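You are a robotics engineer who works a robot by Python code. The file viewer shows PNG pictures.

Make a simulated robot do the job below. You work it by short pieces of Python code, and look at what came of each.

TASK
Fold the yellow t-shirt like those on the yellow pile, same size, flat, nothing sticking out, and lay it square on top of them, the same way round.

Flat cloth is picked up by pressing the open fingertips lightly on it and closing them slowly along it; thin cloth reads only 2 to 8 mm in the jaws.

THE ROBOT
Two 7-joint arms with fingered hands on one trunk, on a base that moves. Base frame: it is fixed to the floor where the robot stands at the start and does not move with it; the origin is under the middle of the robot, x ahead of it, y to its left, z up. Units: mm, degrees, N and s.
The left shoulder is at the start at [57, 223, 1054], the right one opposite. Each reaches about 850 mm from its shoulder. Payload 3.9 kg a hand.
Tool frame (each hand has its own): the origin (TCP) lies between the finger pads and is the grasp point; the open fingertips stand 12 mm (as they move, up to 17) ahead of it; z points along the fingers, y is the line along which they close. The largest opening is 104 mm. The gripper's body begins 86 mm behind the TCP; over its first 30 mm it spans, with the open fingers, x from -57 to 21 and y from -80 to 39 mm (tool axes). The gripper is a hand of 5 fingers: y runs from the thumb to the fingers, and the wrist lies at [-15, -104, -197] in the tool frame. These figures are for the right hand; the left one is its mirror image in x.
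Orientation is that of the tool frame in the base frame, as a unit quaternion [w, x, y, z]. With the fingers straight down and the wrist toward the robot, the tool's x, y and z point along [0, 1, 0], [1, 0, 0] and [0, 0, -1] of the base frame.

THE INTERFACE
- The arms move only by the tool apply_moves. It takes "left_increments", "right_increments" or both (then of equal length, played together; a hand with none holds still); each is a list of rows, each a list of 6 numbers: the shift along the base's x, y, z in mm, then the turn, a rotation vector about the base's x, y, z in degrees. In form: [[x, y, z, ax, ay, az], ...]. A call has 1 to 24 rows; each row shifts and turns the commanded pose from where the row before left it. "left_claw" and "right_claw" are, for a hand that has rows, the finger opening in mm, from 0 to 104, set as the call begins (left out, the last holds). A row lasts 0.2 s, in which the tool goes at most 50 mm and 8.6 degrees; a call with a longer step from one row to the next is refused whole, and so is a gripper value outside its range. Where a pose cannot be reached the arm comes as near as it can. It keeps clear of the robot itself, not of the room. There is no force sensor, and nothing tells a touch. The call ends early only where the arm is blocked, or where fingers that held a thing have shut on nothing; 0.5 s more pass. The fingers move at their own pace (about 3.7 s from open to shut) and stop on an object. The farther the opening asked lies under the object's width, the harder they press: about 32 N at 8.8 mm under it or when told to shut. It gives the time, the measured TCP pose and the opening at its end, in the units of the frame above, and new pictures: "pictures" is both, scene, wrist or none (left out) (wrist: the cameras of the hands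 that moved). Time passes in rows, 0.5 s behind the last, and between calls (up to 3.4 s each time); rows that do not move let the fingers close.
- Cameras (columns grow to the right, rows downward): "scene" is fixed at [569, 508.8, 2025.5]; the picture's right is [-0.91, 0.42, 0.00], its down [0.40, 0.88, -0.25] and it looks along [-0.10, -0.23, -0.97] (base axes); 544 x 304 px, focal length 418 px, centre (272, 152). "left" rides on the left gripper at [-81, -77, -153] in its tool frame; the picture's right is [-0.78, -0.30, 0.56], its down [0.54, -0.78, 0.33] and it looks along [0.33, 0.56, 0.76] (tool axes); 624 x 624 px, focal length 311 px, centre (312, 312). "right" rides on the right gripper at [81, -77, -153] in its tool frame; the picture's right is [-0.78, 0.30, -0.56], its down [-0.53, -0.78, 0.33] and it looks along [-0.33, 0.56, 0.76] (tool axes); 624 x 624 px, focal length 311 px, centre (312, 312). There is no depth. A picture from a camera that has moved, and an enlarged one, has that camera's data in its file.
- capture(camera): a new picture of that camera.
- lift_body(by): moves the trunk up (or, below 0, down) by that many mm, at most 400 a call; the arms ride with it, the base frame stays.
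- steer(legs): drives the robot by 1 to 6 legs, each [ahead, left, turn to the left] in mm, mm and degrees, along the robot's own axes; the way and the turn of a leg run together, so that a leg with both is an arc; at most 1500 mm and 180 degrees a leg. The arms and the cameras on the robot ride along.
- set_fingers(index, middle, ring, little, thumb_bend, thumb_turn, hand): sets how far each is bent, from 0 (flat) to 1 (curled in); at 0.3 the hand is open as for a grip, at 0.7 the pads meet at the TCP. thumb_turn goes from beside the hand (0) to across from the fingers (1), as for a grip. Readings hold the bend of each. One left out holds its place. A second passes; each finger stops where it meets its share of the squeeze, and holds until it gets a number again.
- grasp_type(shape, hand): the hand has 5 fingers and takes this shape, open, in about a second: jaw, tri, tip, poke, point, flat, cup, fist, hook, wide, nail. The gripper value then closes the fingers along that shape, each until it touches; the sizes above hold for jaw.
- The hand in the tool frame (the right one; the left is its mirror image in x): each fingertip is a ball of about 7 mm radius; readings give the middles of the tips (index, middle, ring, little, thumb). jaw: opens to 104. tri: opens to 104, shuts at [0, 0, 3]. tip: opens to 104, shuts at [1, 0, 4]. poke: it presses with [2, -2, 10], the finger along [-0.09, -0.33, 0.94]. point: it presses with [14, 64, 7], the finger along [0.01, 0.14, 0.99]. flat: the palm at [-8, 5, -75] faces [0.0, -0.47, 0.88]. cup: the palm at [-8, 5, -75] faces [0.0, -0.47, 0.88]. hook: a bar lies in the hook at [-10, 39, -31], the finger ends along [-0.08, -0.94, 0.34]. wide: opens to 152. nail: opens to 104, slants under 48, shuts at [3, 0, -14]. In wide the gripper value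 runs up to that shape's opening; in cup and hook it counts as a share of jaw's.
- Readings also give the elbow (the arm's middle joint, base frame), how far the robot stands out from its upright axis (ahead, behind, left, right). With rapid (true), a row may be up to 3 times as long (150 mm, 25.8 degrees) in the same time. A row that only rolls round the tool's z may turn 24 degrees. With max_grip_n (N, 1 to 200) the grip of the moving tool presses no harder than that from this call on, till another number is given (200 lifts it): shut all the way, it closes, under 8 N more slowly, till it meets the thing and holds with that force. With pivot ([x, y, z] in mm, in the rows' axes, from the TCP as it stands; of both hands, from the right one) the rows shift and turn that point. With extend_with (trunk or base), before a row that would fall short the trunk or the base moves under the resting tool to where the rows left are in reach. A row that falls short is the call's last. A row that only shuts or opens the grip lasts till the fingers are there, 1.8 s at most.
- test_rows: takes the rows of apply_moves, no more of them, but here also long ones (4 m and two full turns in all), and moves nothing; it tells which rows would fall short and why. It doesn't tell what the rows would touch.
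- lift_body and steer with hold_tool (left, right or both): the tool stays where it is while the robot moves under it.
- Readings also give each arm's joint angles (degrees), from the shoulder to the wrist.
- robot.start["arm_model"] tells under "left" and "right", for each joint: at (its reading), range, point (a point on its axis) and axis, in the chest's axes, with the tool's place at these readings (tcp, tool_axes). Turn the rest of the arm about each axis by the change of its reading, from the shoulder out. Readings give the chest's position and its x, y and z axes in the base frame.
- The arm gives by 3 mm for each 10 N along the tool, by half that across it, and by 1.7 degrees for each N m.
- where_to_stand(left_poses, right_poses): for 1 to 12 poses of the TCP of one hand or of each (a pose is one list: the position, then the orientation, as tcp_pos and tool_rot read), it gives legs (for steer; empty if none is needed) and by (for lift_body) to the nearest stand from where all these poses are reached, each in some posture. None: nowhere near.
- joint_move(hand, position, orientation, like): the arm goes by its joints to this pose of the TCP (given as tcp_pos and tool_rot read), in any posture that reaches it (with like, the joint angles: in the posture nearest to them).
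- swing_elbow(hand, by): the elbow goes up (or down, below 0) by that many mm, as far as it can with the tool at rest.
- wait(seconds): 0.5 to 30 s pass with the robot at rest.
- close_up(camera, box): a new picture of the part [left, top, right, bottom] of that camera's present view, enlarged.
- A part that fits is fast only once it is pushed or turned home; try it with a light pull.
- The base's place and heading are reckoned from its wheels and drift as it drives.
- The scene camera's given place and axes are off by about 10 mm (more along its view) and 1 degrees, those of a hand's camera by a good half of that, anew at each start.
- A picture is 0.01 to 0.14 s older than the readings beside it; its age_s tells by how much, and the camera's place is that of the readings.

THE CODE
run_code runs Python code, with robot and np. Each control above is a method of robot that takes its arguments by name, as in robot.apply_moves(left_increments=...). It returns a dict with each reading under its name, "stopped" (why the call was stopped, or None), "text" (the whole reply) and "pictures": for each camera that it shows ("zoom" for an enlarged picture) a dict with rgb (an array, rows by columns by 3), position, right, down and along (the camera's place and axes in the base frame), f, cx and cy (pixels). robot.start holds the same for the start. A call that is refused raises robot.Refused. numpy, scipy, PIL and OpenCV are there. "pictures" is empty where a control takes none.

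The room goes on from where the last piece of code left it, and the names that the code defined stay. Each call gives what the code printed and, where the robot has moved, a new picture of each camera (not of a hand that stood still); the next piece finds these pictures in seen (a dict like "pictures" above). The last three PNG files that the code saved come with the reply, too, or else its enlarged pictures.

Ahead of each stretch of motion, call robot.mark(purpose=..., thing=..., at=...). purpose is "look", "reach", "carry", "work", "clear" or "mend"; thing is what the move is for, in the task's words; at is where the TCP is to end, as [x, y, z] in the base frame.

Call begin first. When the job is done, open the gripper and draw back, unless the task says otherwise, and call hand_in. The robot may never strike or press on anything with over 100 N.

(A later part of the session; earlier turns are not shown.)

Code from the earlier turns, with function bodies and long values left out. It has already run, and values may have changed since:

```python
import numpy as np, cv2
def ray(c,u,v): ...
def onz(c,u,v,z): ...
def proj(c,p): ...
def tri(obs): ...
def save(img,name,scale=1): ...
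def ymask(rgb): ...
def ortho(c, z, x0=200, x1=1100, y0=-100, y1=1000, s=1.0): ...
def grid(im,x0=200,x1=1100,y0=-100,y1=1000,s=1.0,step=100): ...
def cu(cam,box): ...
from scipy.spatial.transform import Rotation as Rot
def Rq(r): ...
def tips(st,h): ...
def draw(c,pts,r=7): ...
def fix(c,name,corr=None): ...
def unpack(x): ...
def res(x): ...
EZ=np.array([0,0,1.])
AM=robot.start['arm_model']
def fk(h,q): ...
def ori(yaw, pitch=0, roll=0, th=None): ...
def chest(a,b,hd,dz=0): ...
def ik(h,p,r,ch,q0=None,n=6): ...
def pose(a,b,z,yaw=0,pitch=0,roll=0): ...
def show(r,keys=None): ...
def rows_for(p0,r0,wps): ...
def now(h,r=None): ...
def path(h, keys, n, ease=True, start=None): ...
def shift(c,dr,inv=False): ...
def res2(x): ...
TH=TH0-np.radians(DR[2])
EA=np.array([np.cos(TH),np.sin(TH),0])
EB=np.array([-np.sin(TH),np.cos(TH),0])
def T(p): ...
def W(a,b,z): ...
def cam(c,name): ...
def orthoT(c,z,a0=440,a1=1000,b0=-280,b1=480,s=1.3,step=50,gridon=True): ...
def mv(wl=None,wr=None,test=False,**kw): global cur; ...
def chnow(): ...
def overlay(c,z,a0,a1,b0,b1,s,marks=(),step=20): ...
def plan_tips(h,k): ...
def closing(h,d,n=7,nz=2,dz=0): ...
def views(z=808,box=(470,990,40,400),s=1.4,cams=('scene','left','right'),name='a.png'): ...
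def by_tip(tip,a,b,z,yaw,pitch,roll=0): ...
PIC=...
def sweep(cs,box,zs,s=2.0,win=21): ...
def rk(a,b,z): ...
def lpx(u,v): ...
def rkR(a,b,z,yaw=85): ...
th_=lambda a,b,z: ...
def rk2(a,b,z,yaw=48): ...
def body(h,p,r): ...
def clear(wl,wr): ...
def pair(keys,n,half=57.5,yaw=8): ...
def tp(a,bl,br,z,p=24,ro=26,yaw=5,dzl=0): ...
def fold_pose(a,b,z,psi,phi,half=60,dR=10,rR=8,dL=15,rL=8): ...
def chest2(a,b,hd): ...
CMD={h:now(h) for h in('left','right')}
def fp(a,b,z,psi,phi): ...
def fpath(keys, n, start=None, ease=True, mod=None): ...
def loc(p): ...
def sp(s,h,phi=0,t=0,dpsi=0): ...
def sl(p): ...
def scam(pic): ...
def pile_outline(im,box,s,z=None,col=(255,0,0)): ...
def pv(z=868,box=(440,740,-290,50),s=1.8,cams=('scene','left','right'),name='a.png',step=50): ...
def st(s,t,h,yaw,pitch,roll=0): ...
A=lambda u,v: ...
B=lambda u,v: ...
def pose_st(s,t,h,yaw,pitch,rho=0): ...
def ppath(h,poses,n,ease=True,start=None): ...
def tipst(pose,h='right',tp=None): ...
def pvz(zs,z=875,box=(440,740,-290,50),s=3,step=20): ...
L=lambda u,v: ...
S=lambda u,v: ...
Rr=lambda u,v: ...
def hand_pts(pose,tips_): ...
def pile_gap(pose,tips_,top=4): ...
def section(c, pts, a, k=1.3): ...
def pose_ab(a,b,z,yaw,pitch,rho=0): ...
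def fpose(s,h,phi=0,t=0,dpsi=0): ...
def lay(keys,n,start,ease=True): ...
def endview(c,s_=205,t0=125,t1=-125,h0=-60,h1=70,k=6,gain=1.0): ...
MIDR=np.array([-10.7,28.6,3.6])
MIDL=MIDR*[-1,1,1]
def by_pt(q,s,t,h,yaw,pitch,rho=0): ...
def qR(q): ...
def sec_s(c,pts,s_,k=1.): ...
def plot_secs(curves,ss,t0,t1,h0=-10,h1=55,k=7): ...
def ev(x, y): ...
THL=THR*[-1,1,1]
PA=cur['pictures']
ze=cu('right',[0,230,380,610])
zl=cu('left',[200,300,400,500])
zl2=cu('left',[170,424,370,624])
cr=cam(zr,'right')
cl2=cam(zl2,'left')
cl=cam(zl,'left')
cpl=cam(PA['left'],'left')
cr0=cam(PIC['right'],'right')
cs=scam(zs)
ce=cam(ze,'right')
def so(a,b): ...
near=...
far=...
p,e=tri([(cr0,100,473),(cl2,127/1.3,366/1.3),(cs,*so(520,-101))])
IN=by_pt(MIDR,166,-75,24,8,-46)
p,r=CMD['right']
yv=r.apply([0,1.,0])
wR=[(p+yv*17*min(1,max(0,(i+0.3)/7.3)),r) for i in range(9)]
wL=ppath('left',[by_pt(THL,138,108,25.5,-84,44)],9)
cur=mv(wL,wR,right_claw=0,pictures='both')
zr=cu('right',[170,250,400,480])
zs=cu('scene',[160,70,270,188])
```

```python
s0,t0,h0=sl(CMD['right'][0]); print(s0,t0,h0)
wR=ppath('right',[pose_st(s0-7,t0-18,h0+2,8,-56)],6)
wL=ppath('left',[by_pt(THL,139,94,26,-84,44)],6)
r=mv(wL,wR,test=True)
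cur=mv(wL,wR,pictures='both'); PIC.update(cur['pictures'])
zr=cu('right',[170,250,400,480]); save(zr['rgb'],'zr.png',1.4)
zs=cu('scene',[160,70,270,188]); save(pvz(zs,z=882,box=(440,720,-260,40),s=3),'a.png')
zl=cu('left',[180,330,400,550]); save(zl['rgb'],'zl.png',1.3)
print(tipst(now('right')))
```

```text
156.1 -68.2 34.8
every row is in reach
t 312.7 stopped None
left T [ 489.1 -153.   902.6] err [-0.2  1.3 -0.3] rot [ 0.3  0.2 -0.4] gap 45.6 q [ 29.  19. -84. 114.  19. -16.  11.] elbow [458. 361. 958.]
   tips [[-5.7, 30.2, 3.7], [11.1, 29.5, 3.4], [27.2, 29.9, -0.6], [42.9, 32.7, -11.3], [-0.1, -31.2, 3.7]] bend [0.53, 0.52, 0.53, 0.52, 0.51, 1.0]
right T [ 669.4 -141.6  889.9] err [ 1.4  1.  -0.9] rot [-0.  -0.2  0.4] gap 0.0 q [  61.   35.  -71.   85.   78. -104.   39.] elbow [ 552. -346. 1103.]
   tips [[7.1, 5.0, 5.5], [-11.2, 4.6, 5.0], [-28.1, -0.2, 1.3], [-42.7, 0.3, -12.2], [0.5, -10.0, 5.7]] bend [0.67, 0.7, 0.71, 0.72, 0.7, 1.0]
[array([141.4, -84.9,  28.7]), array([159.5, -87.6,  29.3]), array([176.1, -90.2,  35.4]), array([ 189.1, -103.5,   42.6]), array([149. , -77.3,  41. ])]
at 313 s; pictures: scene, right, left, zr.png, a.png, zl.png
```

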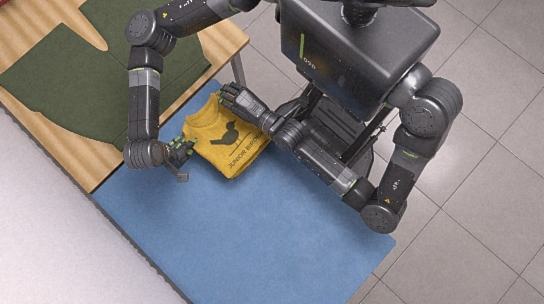

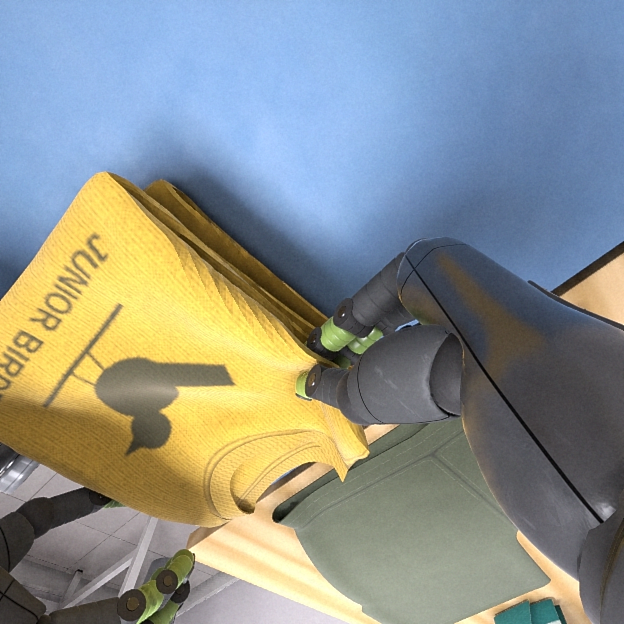

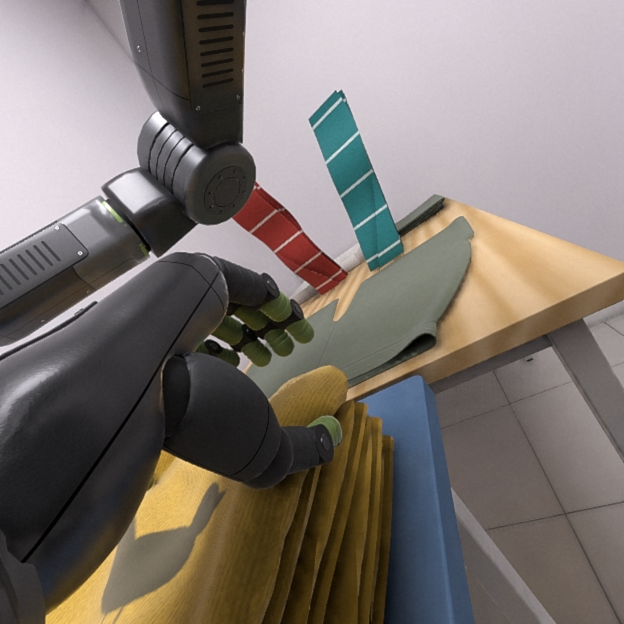

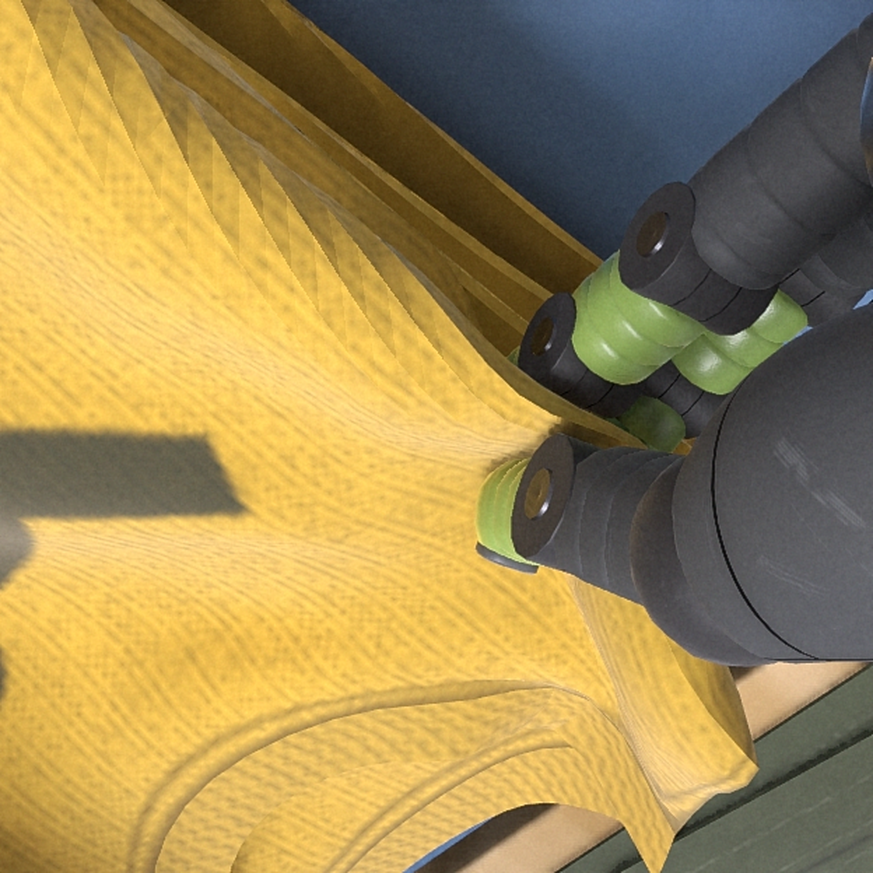

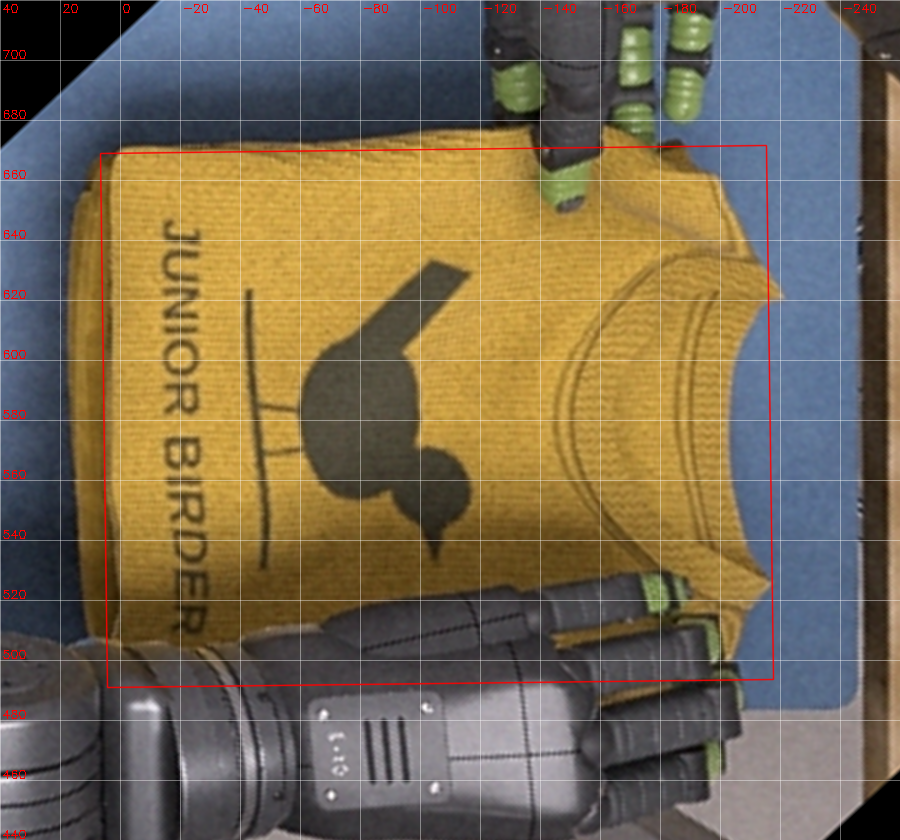

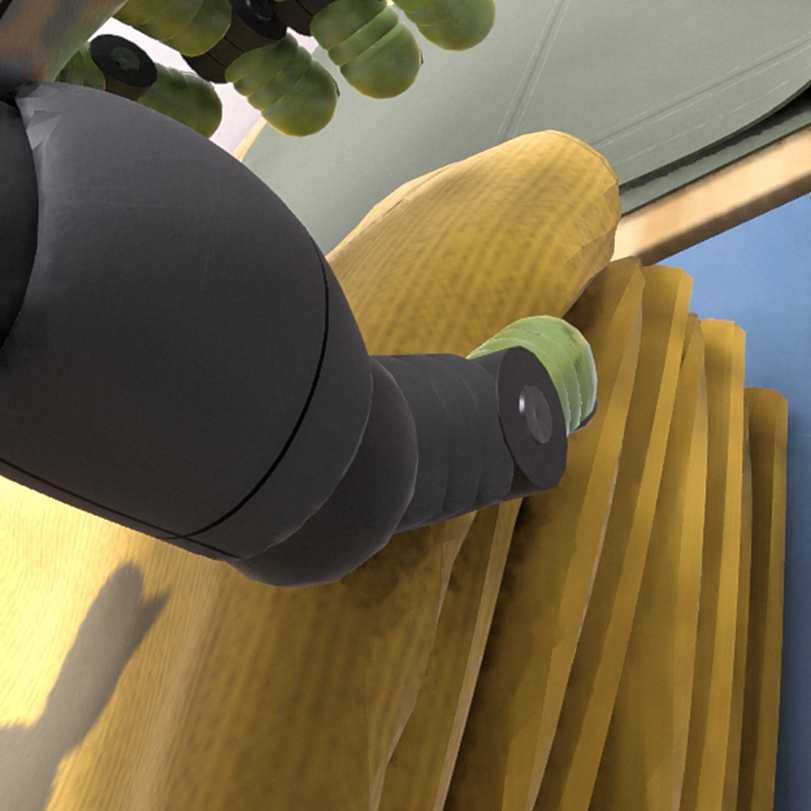

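```python
p,r=CMD['right']; yv=r.apply([0,1.,0])
wR=[(p-yv*17*min(1,(i+0.6)/6.3),r) for i in range(7)]
wL=ppath('left',[by_pt(THL,139,86,26,-84,44)],7)
cur=mv(wL,wR,right_claw=34)
print(tipst(now('right')))
F34=np.array([-10.5,24.0,3.9])
s1,t1,h1=sl(CMD['right'][0]+CMD['right'][1].apply(F34)); print(s1,t1,h1)
wR=ppath('right',[by_pt(F34,s1+35,t1+1,h1-2,8,-54),by_pt(F34,s1+75,t1-2,h1,10,-50),by_pt(F34,s1+100,t1-14,h1+30,14,-42)],12)
wL=ppath('left',[by_pt(THL,136,122,28,-85,44),by_pt(THL,70,136,50,-87,42),by_pt(THL,-10,128,70,-88,40)],12)
r=mv(wL,wR,test=True)
robot.mark(purpose='clear',thing='yellow t-shirt',at=[float(x) for x in np.round(wR[-1][0])])
cur=mv(wL,wR,pictures='both'); PIC.update(cur['pictures'])
zs=cu('scene',[160,75,275,190]); save(zs['rgb'],'zs.png',2); save(pvz(zs,z=882,box=(440,720,-260,40),s=3),'a.png')
zl=cu('left',[130,280,400,550]); save(zl['rgb'],'zl.png',1.3)
```

```text
t 315.1 stopped None
left T [ 497.2 -153.4  902.2] err [-0.   0.8 -0.7] rot [ 0.3  0.2 -0.3] gap 45.6 q [ 30.  19. -85. 112.  20. -15.  12.] elbow [465. 362. 963.]
   tips [[-5.7, 30.2, 3.7], [11.1, 29.5, 3.4], [27.2, 29.9, -0.6], [42.9, 32.7, -11.3], [-0.1, -31.2, 3.7]] bend [0.53, 0.52, 0.53, 0.52, 0.51, 1.0]
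right T [ 659.9 -143.5  903.7] err [ 1.3  0.4 -1.2] rot [ 0.1 -0.3  0.4] gap 34.3 q [  64.   37.  -74.   89.   81. -103.   42.] elbow [ 552. -357. 1118.]
   tips [[6.4, 23.0, 4.1], [-10.2, 23.8, 3.1], [-28.2, 25.2, 1.0], [-42.6, 27.2, -11.5], [-0.6, -24.7, 3.0]] bend [0.57, 0.57, 0.57, 0.57, 0.56, 1.0]
[array([142.4, -86.7,  28.4]), array([158.7, -90.2,  28.3]), array([176.2, -95.1,  28.4]), array([ 188.9, -108.4,   33.8]), array([152.7, -61.9,  68.4])]
159.4 -88.2 28.8
every row is in reach
t 318.0 stopped None
left T [452.2  -5.8 946.2] err [0.1 1.6 0.7] rot [-0.4  0.1  0.3] gap 45.6 q [ 38.  49. -91. 138.  27. -12.  10.] elbow [ 446.  505. 1051.]
   tips [[-5.7, 30.2, 3.7], [11.1, 29.5, 3.4], [27.2, 29.9, -0.6], [42.9, 32.7, -11.3], [-0.1, -31.2, 3.7]] bend [0.53, 0.52, 0.53, 0.52, 0.51, 1.0]
right T [ 668.7 -244.8  930.9] err [ 0.7  1.3 -0.9] rot [-0.1 -0.2  0.2] gap 34.3 q [ 63.  56. -69. 101.  77. -95.  28.] elbow [ 487. -434. 1150.]
   tips [[6.4, 23.0, 4.1], [-10.2, 23.8, 3.1], [-28.2, 25.2, 1.0], [-42.6, 27.2, -11.5], [-0.6, -24.7, 3.0]] bend [0.57, 0.57, 0.57, 0.57, 0.56, 1.0]
at 318 s; pictures: scene, right, left, zs.png, a.png, zl.png
```

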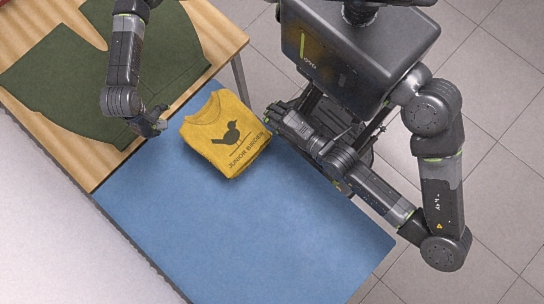

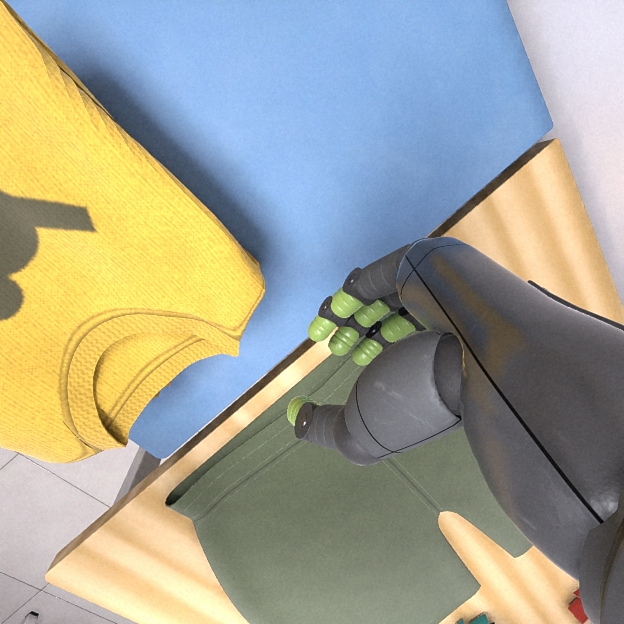

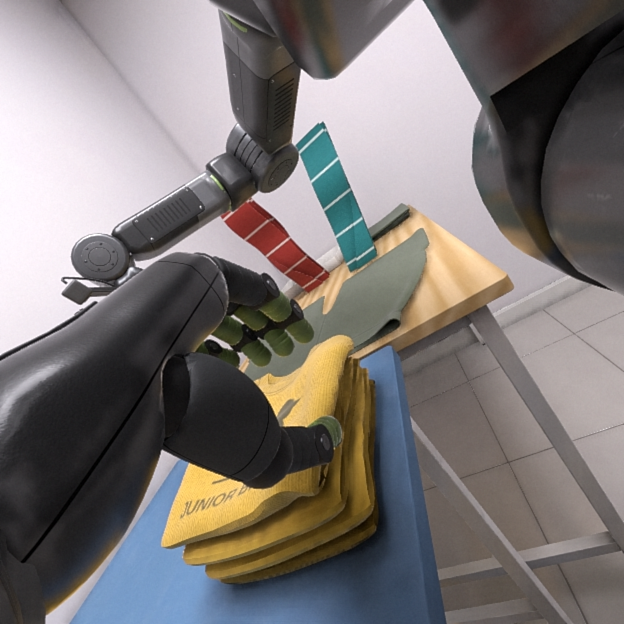

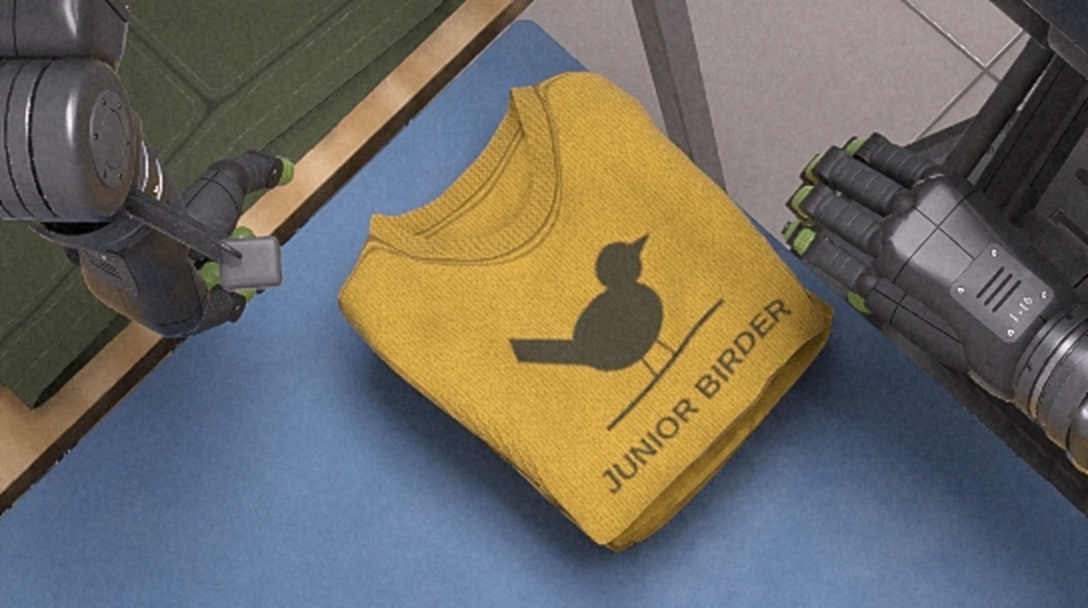

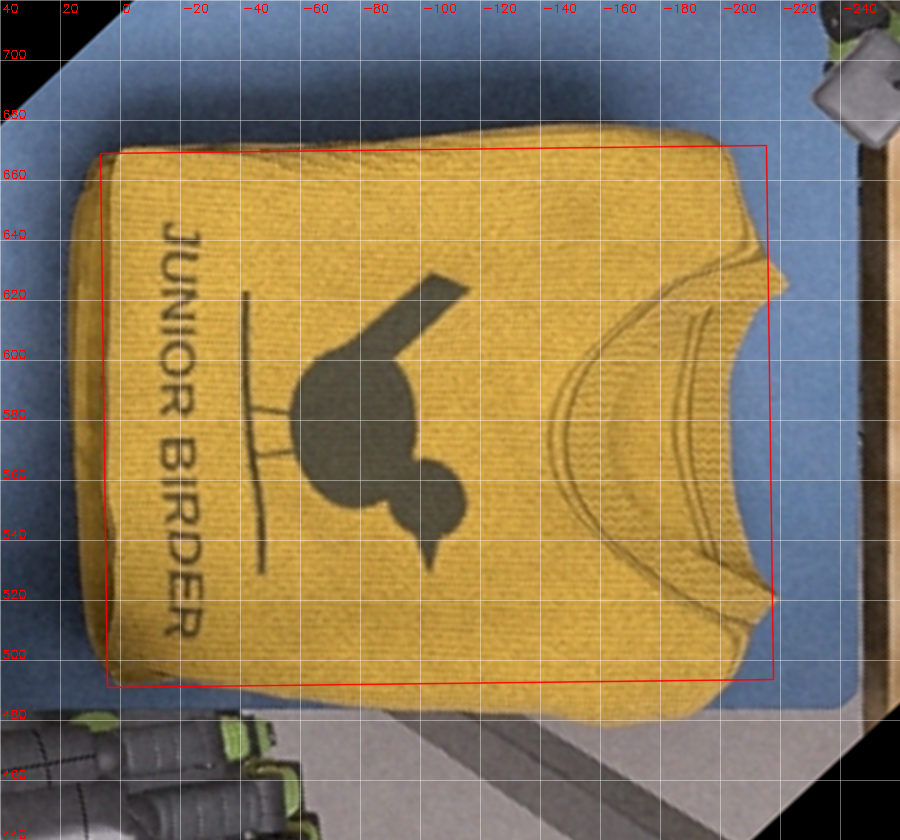

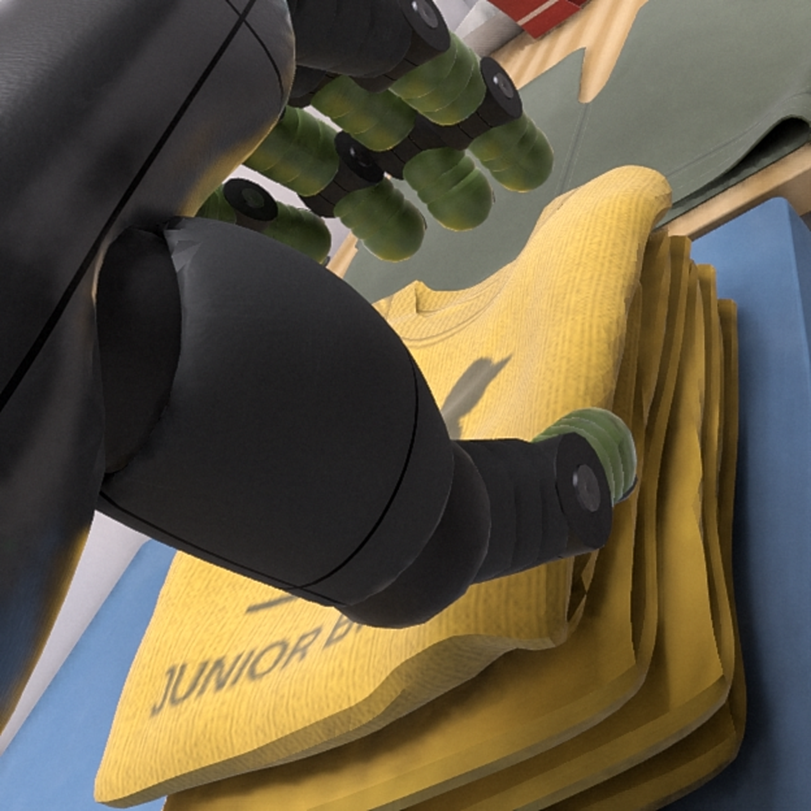

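```python
def ymask(rgb):
    hsv=cv2.cvtColor(rgb.astype(np.uint8),cv2.COLOR_RGB2HSV)
    return ((hsv[...,0]>=14)&(hsv[...,0]<=30)&(hsv[...,1]>140)&(hsv[...,2]>50)).astype(np.uint8)
zr=cu('right',[0,0,300,300]); zr2=cu('right',[0,230,280,510])
cs=scam(zs); cr=cam(zr,'right'); cr2=cam(zr2,'right'); cl=cam(zl,'left')
box=(450,700,-240,30)
ims=[pile_outline(orthoT(c,z,*box,3,20),box,3) for c,z in ((cs,882),(cam(PIC['right'],'right'),882))]
save(np.hstack(ims),'a.png')
save(zr2['rgb'],'zr.png',1.5)
print(sl(cr['position']),sl(cl['position']),sl(cs['position']))
```

```text
[ 162.7 -107.3  237.5] [-138.5  215.5  160. ] [-244.8 -145.8 1176.9]
at 318 s; pictures: a.png, zr.png
```

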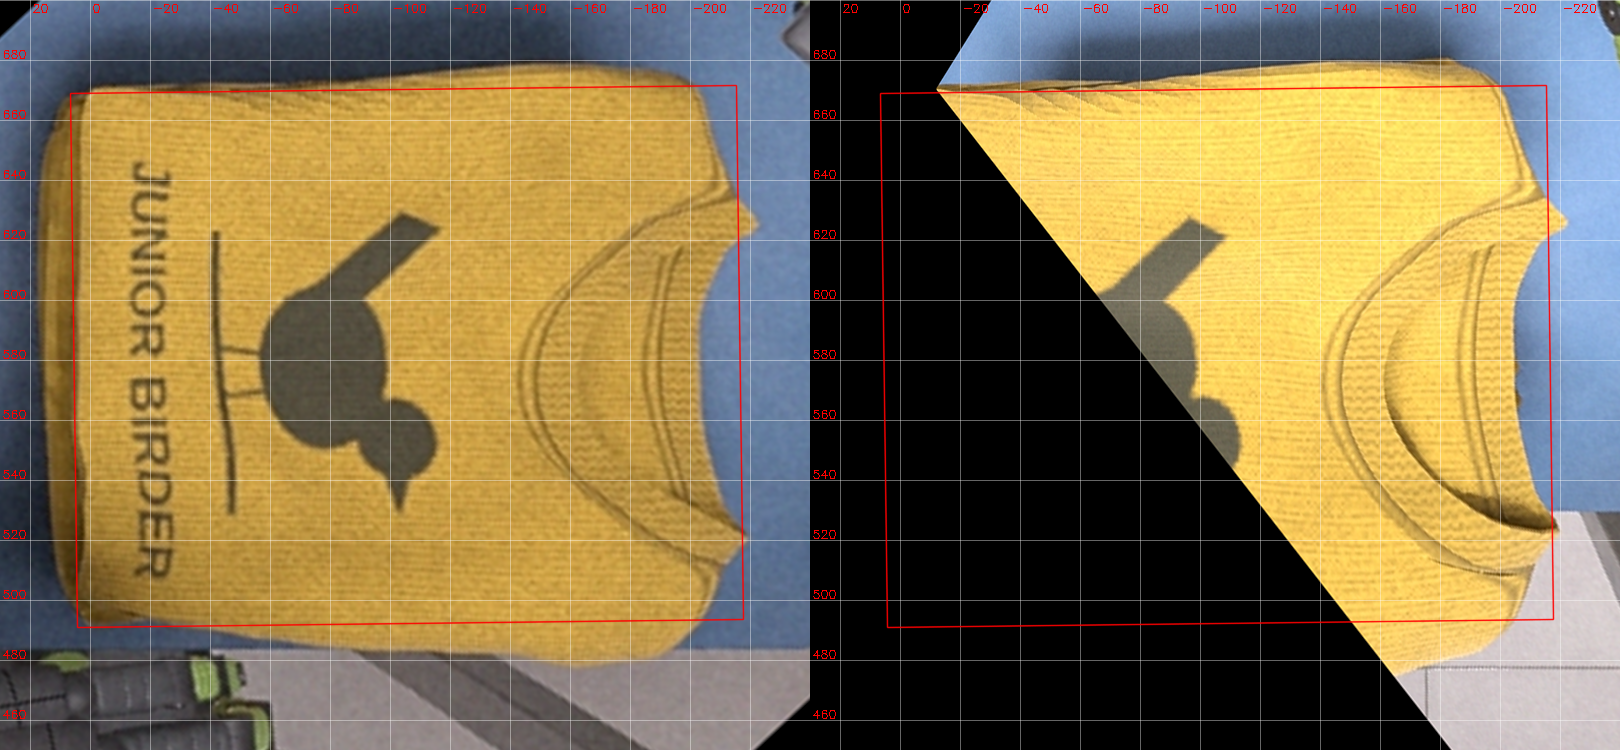

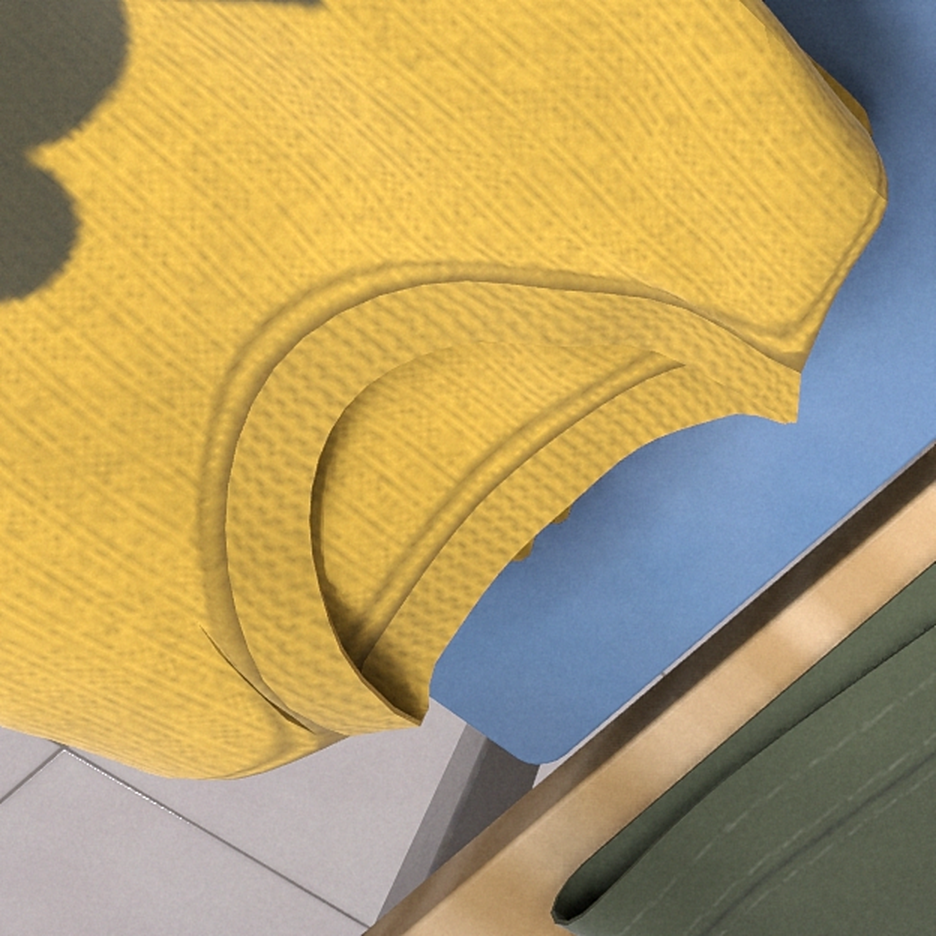

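```python
import linecache,re
ks=sorted([k for k in linecache.cache if re.match(r'code\d+$',str(k))],key=lambda k:int(k[4:]))
print(len(ks))
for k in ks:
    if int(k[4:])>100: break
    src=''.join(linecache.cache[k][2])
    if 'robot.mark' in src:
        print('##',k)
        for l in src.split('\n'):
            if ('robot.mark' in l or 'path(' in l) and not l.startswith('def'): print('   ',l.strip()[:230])
```

```text
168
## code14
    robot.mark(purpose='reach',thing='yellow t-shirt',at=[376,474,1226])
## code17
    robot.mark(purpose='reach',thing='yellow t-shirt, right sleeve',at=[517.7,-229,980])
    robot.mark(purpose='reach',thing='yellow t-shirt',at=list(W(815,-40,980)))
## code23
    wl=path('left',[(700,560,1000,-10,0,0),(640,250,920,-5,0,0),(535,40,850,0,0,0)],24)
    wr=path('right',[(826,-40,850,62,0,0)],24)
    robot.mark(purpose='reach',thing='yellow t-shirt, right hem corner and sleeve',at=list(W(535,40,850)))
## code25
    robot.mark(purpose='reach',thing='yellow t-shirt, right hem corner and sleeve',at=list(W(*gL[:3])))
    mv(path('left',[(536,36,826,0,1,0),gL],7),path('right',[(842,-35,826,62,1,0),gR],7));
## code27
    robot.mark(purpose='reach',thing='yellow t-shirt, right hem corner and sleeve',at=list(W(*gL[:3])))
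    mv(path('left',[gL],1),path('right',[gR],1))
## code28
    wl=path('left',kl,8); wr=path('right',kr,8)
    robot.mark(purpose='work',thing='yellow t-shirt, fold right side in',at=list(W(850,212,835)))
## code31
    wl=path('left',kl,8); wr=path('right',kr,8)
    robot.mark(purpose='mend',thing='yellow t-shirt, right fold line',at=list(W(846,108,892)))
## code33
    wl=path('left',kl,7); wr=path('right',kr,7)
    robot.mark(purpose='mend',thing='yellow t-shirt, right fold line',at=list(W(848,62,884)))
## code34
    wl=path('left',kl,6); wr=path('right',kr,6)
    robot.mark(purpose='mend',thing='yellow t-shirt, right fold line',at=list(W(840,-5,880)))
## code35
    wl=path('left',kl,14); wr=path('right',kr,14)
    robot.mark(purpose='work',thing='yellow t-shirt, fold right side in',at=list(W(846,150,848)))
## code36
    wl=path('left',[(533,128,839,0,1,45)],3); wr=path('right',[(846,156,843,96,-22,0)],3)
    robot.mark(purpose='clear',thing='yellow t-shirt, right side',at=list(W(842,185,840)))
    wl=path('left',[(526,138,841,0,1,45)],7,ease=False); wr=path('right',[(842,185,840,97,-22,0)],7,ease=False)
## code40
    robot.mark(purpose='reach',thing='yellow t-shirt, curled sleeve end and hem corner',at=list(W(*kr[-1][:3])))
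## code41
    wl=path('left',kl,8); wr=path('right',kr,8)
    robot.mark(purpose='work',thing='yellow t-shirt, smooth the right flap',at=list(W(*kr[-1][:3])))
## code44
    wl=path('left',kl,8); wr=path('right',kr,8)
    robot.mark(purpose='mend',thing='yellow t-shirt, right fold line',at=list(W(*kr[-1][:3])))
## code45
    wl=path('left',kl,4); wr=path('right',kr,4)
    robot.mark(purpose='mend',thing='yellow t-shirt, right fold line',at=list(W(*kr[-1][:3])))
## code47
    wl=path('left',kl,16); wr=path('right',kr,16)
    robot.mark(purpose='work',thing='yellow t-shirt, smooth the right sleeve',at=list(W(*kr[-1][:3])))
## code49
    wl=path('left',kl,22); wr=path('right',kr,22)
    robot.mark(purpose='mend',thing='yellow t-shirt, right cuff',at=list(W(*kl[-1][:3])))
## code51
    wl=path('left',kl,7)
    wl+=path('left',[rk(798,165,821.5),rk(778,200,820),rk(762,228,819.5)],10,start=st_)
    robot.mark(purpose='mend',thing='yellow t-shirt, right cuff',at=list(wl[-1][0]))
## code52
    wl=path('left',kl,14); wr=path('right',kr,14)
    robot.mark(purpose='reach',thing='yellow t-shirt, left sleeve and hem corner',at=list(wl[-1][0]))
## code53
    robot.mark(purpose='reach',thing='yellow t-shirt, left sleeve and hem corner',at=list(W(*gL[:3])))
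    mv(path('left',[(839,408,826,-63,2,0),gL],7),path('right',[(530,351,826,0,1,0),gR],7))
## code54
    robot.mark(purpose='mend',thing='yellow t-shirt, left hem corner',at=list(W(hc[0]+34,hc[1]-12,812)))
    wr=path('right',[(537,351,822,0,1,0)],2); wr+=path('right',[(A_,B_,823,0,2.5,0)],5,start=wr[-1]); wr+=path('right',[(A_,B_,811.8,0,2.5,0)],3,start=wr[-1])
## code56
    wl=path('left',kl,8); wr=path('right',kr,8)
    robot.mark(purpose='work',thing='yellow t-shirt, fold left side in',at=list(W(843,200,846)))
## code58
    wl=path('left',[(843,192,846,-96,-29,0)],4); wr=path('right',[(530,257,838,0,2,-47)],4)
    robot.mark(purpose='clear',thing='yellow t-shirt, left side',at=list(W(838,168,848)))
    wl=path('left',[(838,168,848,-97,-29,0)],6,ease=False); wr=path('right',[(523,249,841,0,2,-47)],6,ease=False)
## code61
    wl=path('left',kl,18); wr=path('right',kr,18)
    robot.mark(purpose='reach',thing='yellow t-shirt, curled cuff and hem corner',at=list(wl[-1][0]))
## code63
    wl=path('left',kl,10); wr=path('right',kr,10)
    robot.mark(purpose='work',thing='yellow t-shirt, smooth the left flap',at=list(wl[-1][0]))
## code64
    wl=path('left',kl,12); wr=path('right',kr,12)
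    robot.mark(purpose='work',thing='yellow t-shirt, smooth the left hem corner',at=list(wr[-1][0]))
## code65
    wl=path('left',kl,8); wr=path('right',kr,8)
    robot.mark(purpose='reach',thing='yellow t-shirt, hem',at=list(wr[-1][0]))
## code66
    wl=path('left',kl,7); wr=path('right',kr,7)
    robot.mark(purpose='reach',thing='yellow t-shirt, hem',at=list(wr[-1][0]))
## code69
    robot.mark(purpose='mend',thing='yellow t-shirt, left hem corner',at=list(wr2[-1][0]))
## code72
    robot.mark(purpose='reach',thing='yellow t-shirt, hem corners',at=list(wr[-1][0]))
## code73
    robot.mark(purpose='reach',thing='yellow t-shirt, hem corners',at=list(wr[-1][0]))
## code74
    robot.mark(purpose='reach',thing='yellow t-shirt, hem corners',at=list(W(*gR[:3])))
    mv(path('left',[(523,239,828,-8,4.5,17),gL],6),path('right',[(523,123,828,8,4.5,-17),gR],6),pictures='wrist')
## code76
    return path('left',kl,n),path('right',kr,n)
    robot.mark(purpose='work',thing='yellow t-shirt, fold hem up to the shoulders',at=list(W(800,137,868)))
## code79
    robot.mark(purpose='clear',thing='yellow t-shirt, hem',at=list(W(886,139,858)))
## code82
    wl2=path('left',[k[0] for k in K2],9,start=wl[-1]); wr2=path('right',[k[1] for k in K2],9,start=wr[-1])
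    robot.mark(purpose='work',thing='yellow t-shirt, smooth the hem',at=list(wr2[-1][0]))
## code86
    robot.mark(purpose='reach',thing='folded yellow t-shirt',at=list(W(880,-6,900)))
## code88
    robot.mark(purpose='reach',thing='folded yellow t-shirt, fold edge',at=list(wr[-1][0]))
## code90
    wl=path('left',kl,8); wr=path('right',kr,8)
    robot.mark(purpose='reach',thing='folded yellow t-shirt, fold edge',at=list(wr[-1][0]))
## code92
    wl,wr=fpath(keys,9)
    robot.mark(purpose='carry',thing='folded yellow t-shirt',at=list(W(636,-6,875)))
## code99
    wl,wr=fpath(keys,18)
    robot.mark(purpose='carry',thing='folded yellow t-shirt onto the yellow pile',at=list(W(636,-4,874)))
at 318 s; pictures: none, as the robot has not moved
```

```python
ch=chnow() if chnow.__code__.co_argcount==0 else chnow(cur)
bx,by_,bh=cur['robot x, y, heading']; print(T(np.array([bx,by_,0.])),bh,np.degrees(TH),cur['stands out'],ch[0])
def ch_at(da,db,dth,dz=0):
    c0=np.array([bx,by_,0.]); Rz=Rot.from_euler('z',dth,degrees=True).as_matrix()
    return c0+Rz@(ch[0]-c0)+da*EA+db*EB+dz*EZ, Rz@ch[1]
PL=[by_pt(MIDL,158,-125,25,2,-50),pose_st(168,-68,35,2,-48),pose_st(115,-75,95,2,-52,35),pose_st(62,-75,145,2,-52,55),by_pt(MIDL,250,-90,28,2,-52)]
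PR=[pose_st(215,95,40,88,42),pose_st(183,85,35,88,42),pose_st(120,82,110,88,15),pose_st(62,82,162,88,5)]
def score(h,poses,c,q0):
    rg=np.array(AM[h]['range']); out=[]; q=np.array(q0,float)
    for p,r in poses:
        q,e,el=ik(h,p,r,c,q,n=2); out.append((e,np.minimum(q-rg[:,0],rg[:,1]-q).min(),q,el))
    return out
for da,db,dth,dz in ((0,0,-25,0),(0,0,-35,0),(-40,0,-35,0),(0,0,-45,0),(-40,-40,-35,0),(0,0,-35,-60),(0,0,-35,35)):
    c=ch_at(da,db,dth,dz)
    l=score('left',PL,c,[75,10,-90,70,70,-80,-60]); r_=score('right',PR,c,[4,78,-54,102,160,-67,-140])
    print((da,db,dth,dz),'L',[(round(x[0]),round(x[1])) for x in l],'R',[(round(x[0]),round(x[1])) for x in r_])
```

```text
[296.32581295  49.21997578   0.        ] 22.3 22.16814558784154 [480.0, 340.0, 520.0, 560.0] [ 226.3  145.2 1235. ]
(0, 0, -25, 0) L [(0, 13), (0, 23), (0, 43), (0, 32), (0, 13)] R [(0, 30), (0, 34), (0, 21), (0, 14)]
(0, 0, -35, 0) L [(0, 12), (0, 21), (0, 34), (0, 25), (0, 30)] R [(0, 27), (0, 28), (0, 29), (0, 22)]
(-40, 0, -35, 0) L [(0, 19), (0, 26), (0, 42), (0, 33), (0, 28)] R [(0, 25), (0, 26), (0, 38), (0, 30)]
(0, 0, -45, 0) L [(0, 26), (0, 33), (0, 26), (0, 18), (0, 29)] R [(0, 22), (0, 24), (0, 38), (0, 29)]
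(-40, -40, -35, 0) L [(0, 24), (0, 33), (0, 37), (0, 31), (0, 30)] R [(0, 32), (0, 33), (0, 35), (0, 30)]
(0, 0, -35, -60) L [(0, 22), (0, 33), (0, 30), (0, 21), (0, 28)] R [(0, 28), (0, 29), (0, 26), (0, 22)]
(0, 0, -35, 35) L [(0, 18), (0, 26), (0, 37), (0, 28), (0, 28)] R [(0, 26), (0, 27), (0, 32), (0, 23)]
at 318 s; pictures: none, as the robot has not moved
```

```python
zs=cu('scene',[160,75,275,190])
r=robot.capture(camera='left'); pl=r['pictures']['left']
r=robot.capture(camera='right'); pr=r['pictures']['right']
from PIL import Image
Image.fromarray(zs['rgb']).save('/tmp/zs.png')
Image.fromarray(pl['rgb']).save('/tmp/pl.png')
Image.fromarray(pr['rgb']).save('/tmp/pr.png')
print(r['text'][:1500])
```

```text
taken
at 318 s; pictures: zs.png, pl.png, pr.png
```

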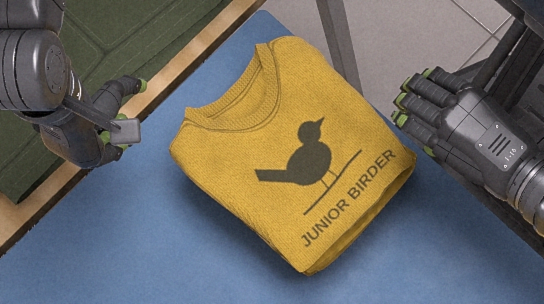

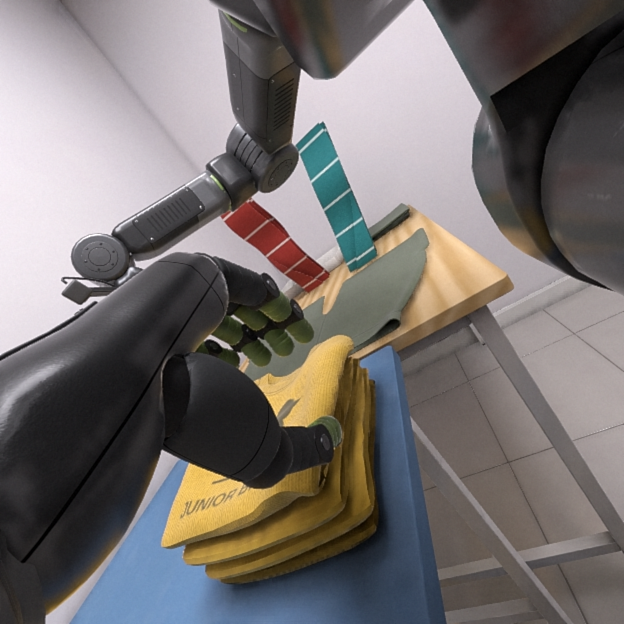

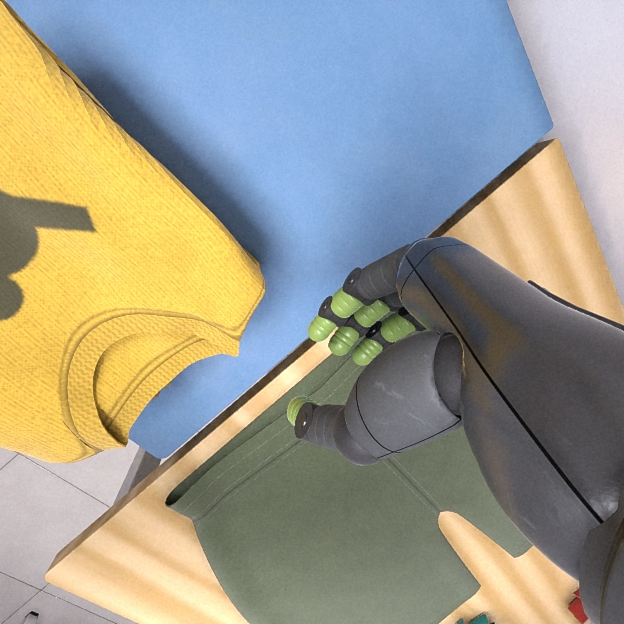

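```python
zl=cu('left',[140,320,400,600])
zr=cu('right',[0,0,320,480])
save(zl['rgb'],'/tmp/zl.png')
save(zr['rgb'],'/tmp/zr.png')
im=pvz(zs,z=882,box=(440,720,-260,40),s=3)
save(im,'/tmp/pv.png')
```

```text
at 318 s; pictures: zl.png, zr.png, pv.png
```

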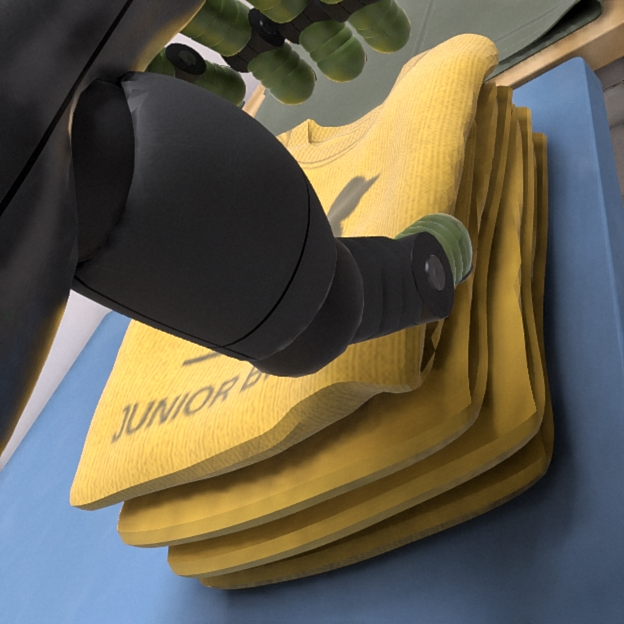

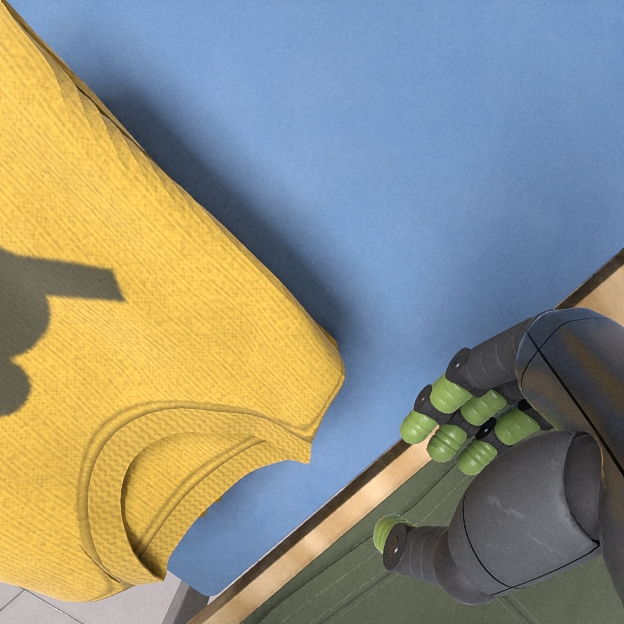

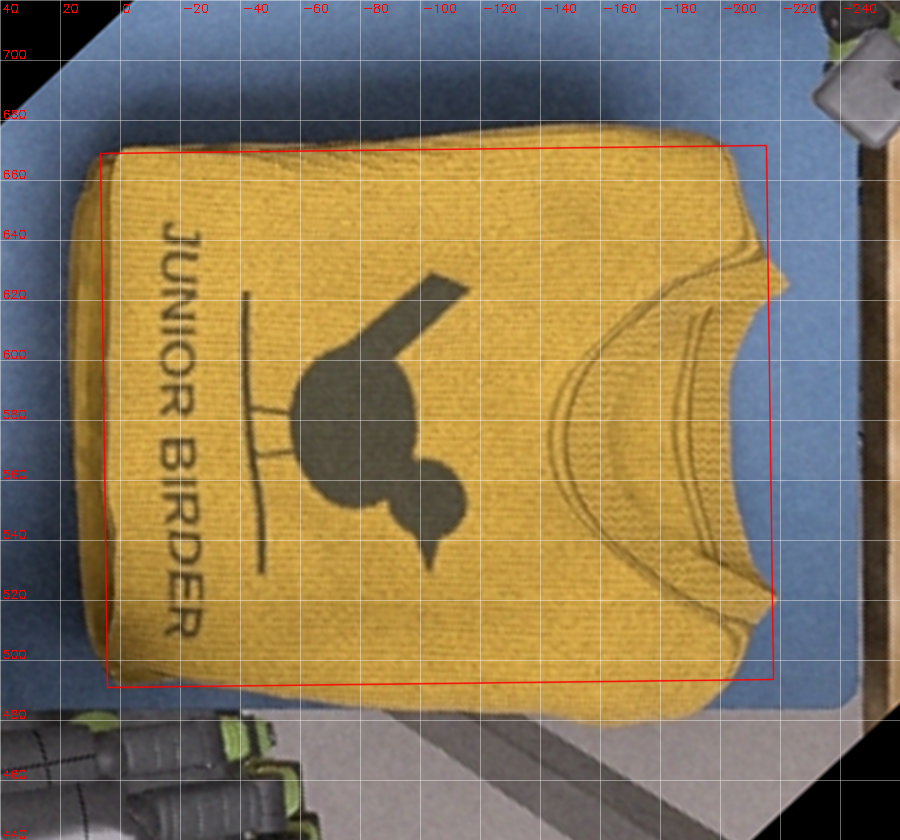

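```python
for h in ('left','right'):
    p,r=now(h); print(h,np.round(T(p),1),np.round(T(CMD[h][0]),1),cur[h+'_finger_gap'],np.round(cur[h+'_joint angles']),np.round(T(cur[h+'_elbow'])))
    print([list(sl(p+r.apply(t))) for t in cur[h+'_fingertips']])
pl0,rl0=CMD['left']; pr0,rr0=CMD['right']
wl=ppath('left',[(pl0-20*EA+70*EB+np.array([0,0,70.]),rl0)],6)
wr=ppath('right',[(pr0-20*EA-60*EB+np.array([0,0,80.]),rr0)],6)
_=mv(wl,wr,test=True)
print(clear(wl,wr))
```

```text
left [452.2  -5.8 946.2] [452.1  -7.3 945.5] 45.6 [ 38.  49. -91. 138.  27. -12.  10.] [ 446.  505. 1051.]
[[np.float64(35.3), np.float64(132.8), np.float64(108.9)], [np.float64(34.1), np.float64(116.0), np.float64(108.6)], [np.float64(31.3), np.float64(100.0), np.float64(111.9)], [np.float64(26.1), np.float64(84.4), np.float64(121.8)], [np.float64(-11.7), np.float64(128.7), np.float64(69.2)]]
right [ 668.7 -244.8  930.9] [ 668.  -246.1  931.8] 34.3 [ 63.  56. -69. 101.  77. -95.  28.] [ 487. -434. 1150.]
[[np.float64(241.9), np.float64(-98.1), np.float64(58.5)], [np.float64(257.7), np.float64(-103.2), np.float64(58.7)], [np.float64(274.7), np.float64(-109.8), np.float64(59.4)], [np.float64(286.3), np.float64(-122.7), np.float64(67.4)], [np.float64(256.7), np.float64(-65.9), np.float64(91.2)]]
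left hand would fall short: row 3, 4, 5, 6 (row 3: joint 4 at its end (1 is at the shoulder); short by 12.0 mm and 0.0 degrees; no clear posture reaches the last pose from here; it does with the base -71.0 mm ahead and 71.0 to the left; it does with the tool turned by [-14.0, -6.0, 0.0] degrees about the base axes; with extend_with the robot looks for a place from which the rows are in reach)
[238. 254. 272. 292. 310. 323.]
at 318 s; pictures: scene
```

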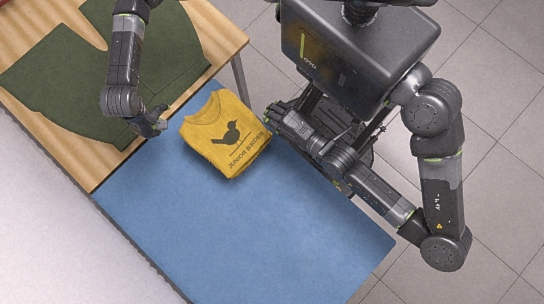

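```python
wl=path('left',[(462,25,985,-78,36,0),(490,100,1010,-55,25,0)],7)
wr=ppath('right',[(pr0-10*EA-60*EB+np.array([0,0,80.]),rr0)],7)
_=mv(wl,wr,test=True)
print(clear(wl,wr))
for w in wl: print([list(map(float,x)) for x in tipst(w,'left')][4], np.round(T(w[0])))
print(np.degrees((ori(-88,40,0)*rl0.inv()).magnitude()))
```

```text
left hand would fall short: row 2, 3, 4, 5, 6, 7 (row 2: joint 4 at its end (1 is at the shoulder); short by 14.0 mm and 3.0 degrees; no clear posture reaches the last pose from here; it does with the base -71.0 mm ahead and -71.0 to the left and the trunk moved by -300.0; with extend_with the robot looks for a place from which the rows are in reach)
[234. 244. 260. 281. 304. 324. 335.]
[-19.7, 127.1, 83.1] [455.   2. 960.]
[-33.7, 124.5, 101.3] [459.  15. 977.]
[-51.2, 120.8, 114.5] [465.  33. 989.]
[-70.5, 116.6, 125.3] [471.  52. 999.]
[-89.4, 112.0, 133.4] [ 479.   71. 1006.]
[-105.9, 107.5, 138.0] [ 485.   88. 1009.]
[-117.6, 104.0, 139.5] [ 490.  100. 1010.]
3.56152010331176e-15
at 318 s; pictures: scene
```

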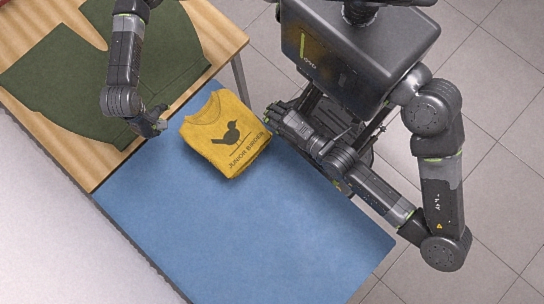

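```python
for key in [(540,100,985,-88,35,0),(560,100,990,-85,30,0),(530,90,975,-88,35,0)]:
    wl=path('left',[key],7)
    _=mv(wl,wr,test=True)
    print(key,clear(wl,wr))
    print([list(map(float,tipst(w,'left')[4])) for w in wl])
```

```text
every row is in reach
(540, 100, 985, -88, 35, 0) [233. 241. 254. 270. 289. 306. 319.]
[[-21.0, 119.8, 72.7], [-36.4, 107.0, 78.6], [-54.7, 92.0, 85.6], [-74.0, 76.1, 93.0], [-92.3, 61.0, 100.0], [-107.7, 48.3, 106.0], [-118.4, 39.5, 110.1]]
every row is in reach
(560, 100, 990, -85, 30, 0) [231. 237. 247. 262. 280. 297. 309.]
[[-21.1, 117.9, 73.4], [-36.8, 102.5, 80.3], [-55.4, 84.3, 88.5], [-74.9, 65.1, 97.1], [-93.4, 46.9, 105.4], [-109.0, 31.5, 112.4], [-119.8, 20.8, 117.2]]
every row is in reach
(530, 90, 975, -88, 35, 0) [233. 242. 254. 270. 288. 305. 317.]
[[-20.0, 120.8, 71.7], [-34.0, 109.5, 76.2], [-50.7, 96.1, 81.5], [-68.2, 82.1, 87.1], [-84.8, 68.7, 92.4], [-98.8, 57.4, 96.9], [-108.5, 49.6, 100.1]]
at 318 s; pictures: scene
```

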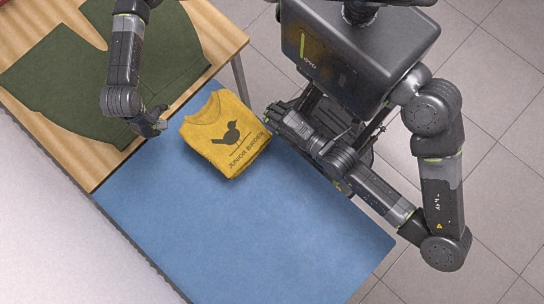

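```python
wl=path('left',[(540,100,985,-88,35,0)],7)
robot.mark(purpose='clear',thing='yellow t-shirt on the yellow pile',at=[float(x) for x in wl[-1][0]])
_=mv(wl,wr,left_claw=75,right_claw=70,pictures='both')
zs=cu('scene',[160,75,275,190])
save(pvz(zs,z=882,box=(440,720,-260,40),s=3),'/tmp/pv.png')
```

```text
t 319.8 stopped None
left T [540.3 101.8 984.7] err [ 0.3  1.8 -0.3] rot [-0.3  0.3  0.3] gap 72.2 q [ 102.   59. -140.  134.   36.   16.   25.] elbow [ 486.  546. 1256.]
   tips [[-5.3, 43.5, 4.4], [10.9, 44.4, 4.6], [27.2, 44.8, 0.3], [42.2, 42.9, -13.2], [-0.2, -45.5, 3.0]] bend [0.41, 0.42, 0.42, 0.44, 0.43, 0.99]
right T [ 659.4 -305.1 1010.6] err [ 1.3  1.1 -1.2] rot [ 0.  -0.1  0.1] gap 69.4 q [  69.   64.  -64.  102.   84. -103.   21.] elbow [ 458. -461. 1185.]
   tips [[6.1, 41.0, 4.3], [-10.6, 40.8, 3.9], [-28.4, 42.0, 0.8], [-42.0, 42.0, -12.5], [0.0, -44.3, 3.4]] bend [0.43, 0.44, 0.43, 0.44, 0.44, 0.99]
at 320 s; pictures: scene, right, left, pv.png
```

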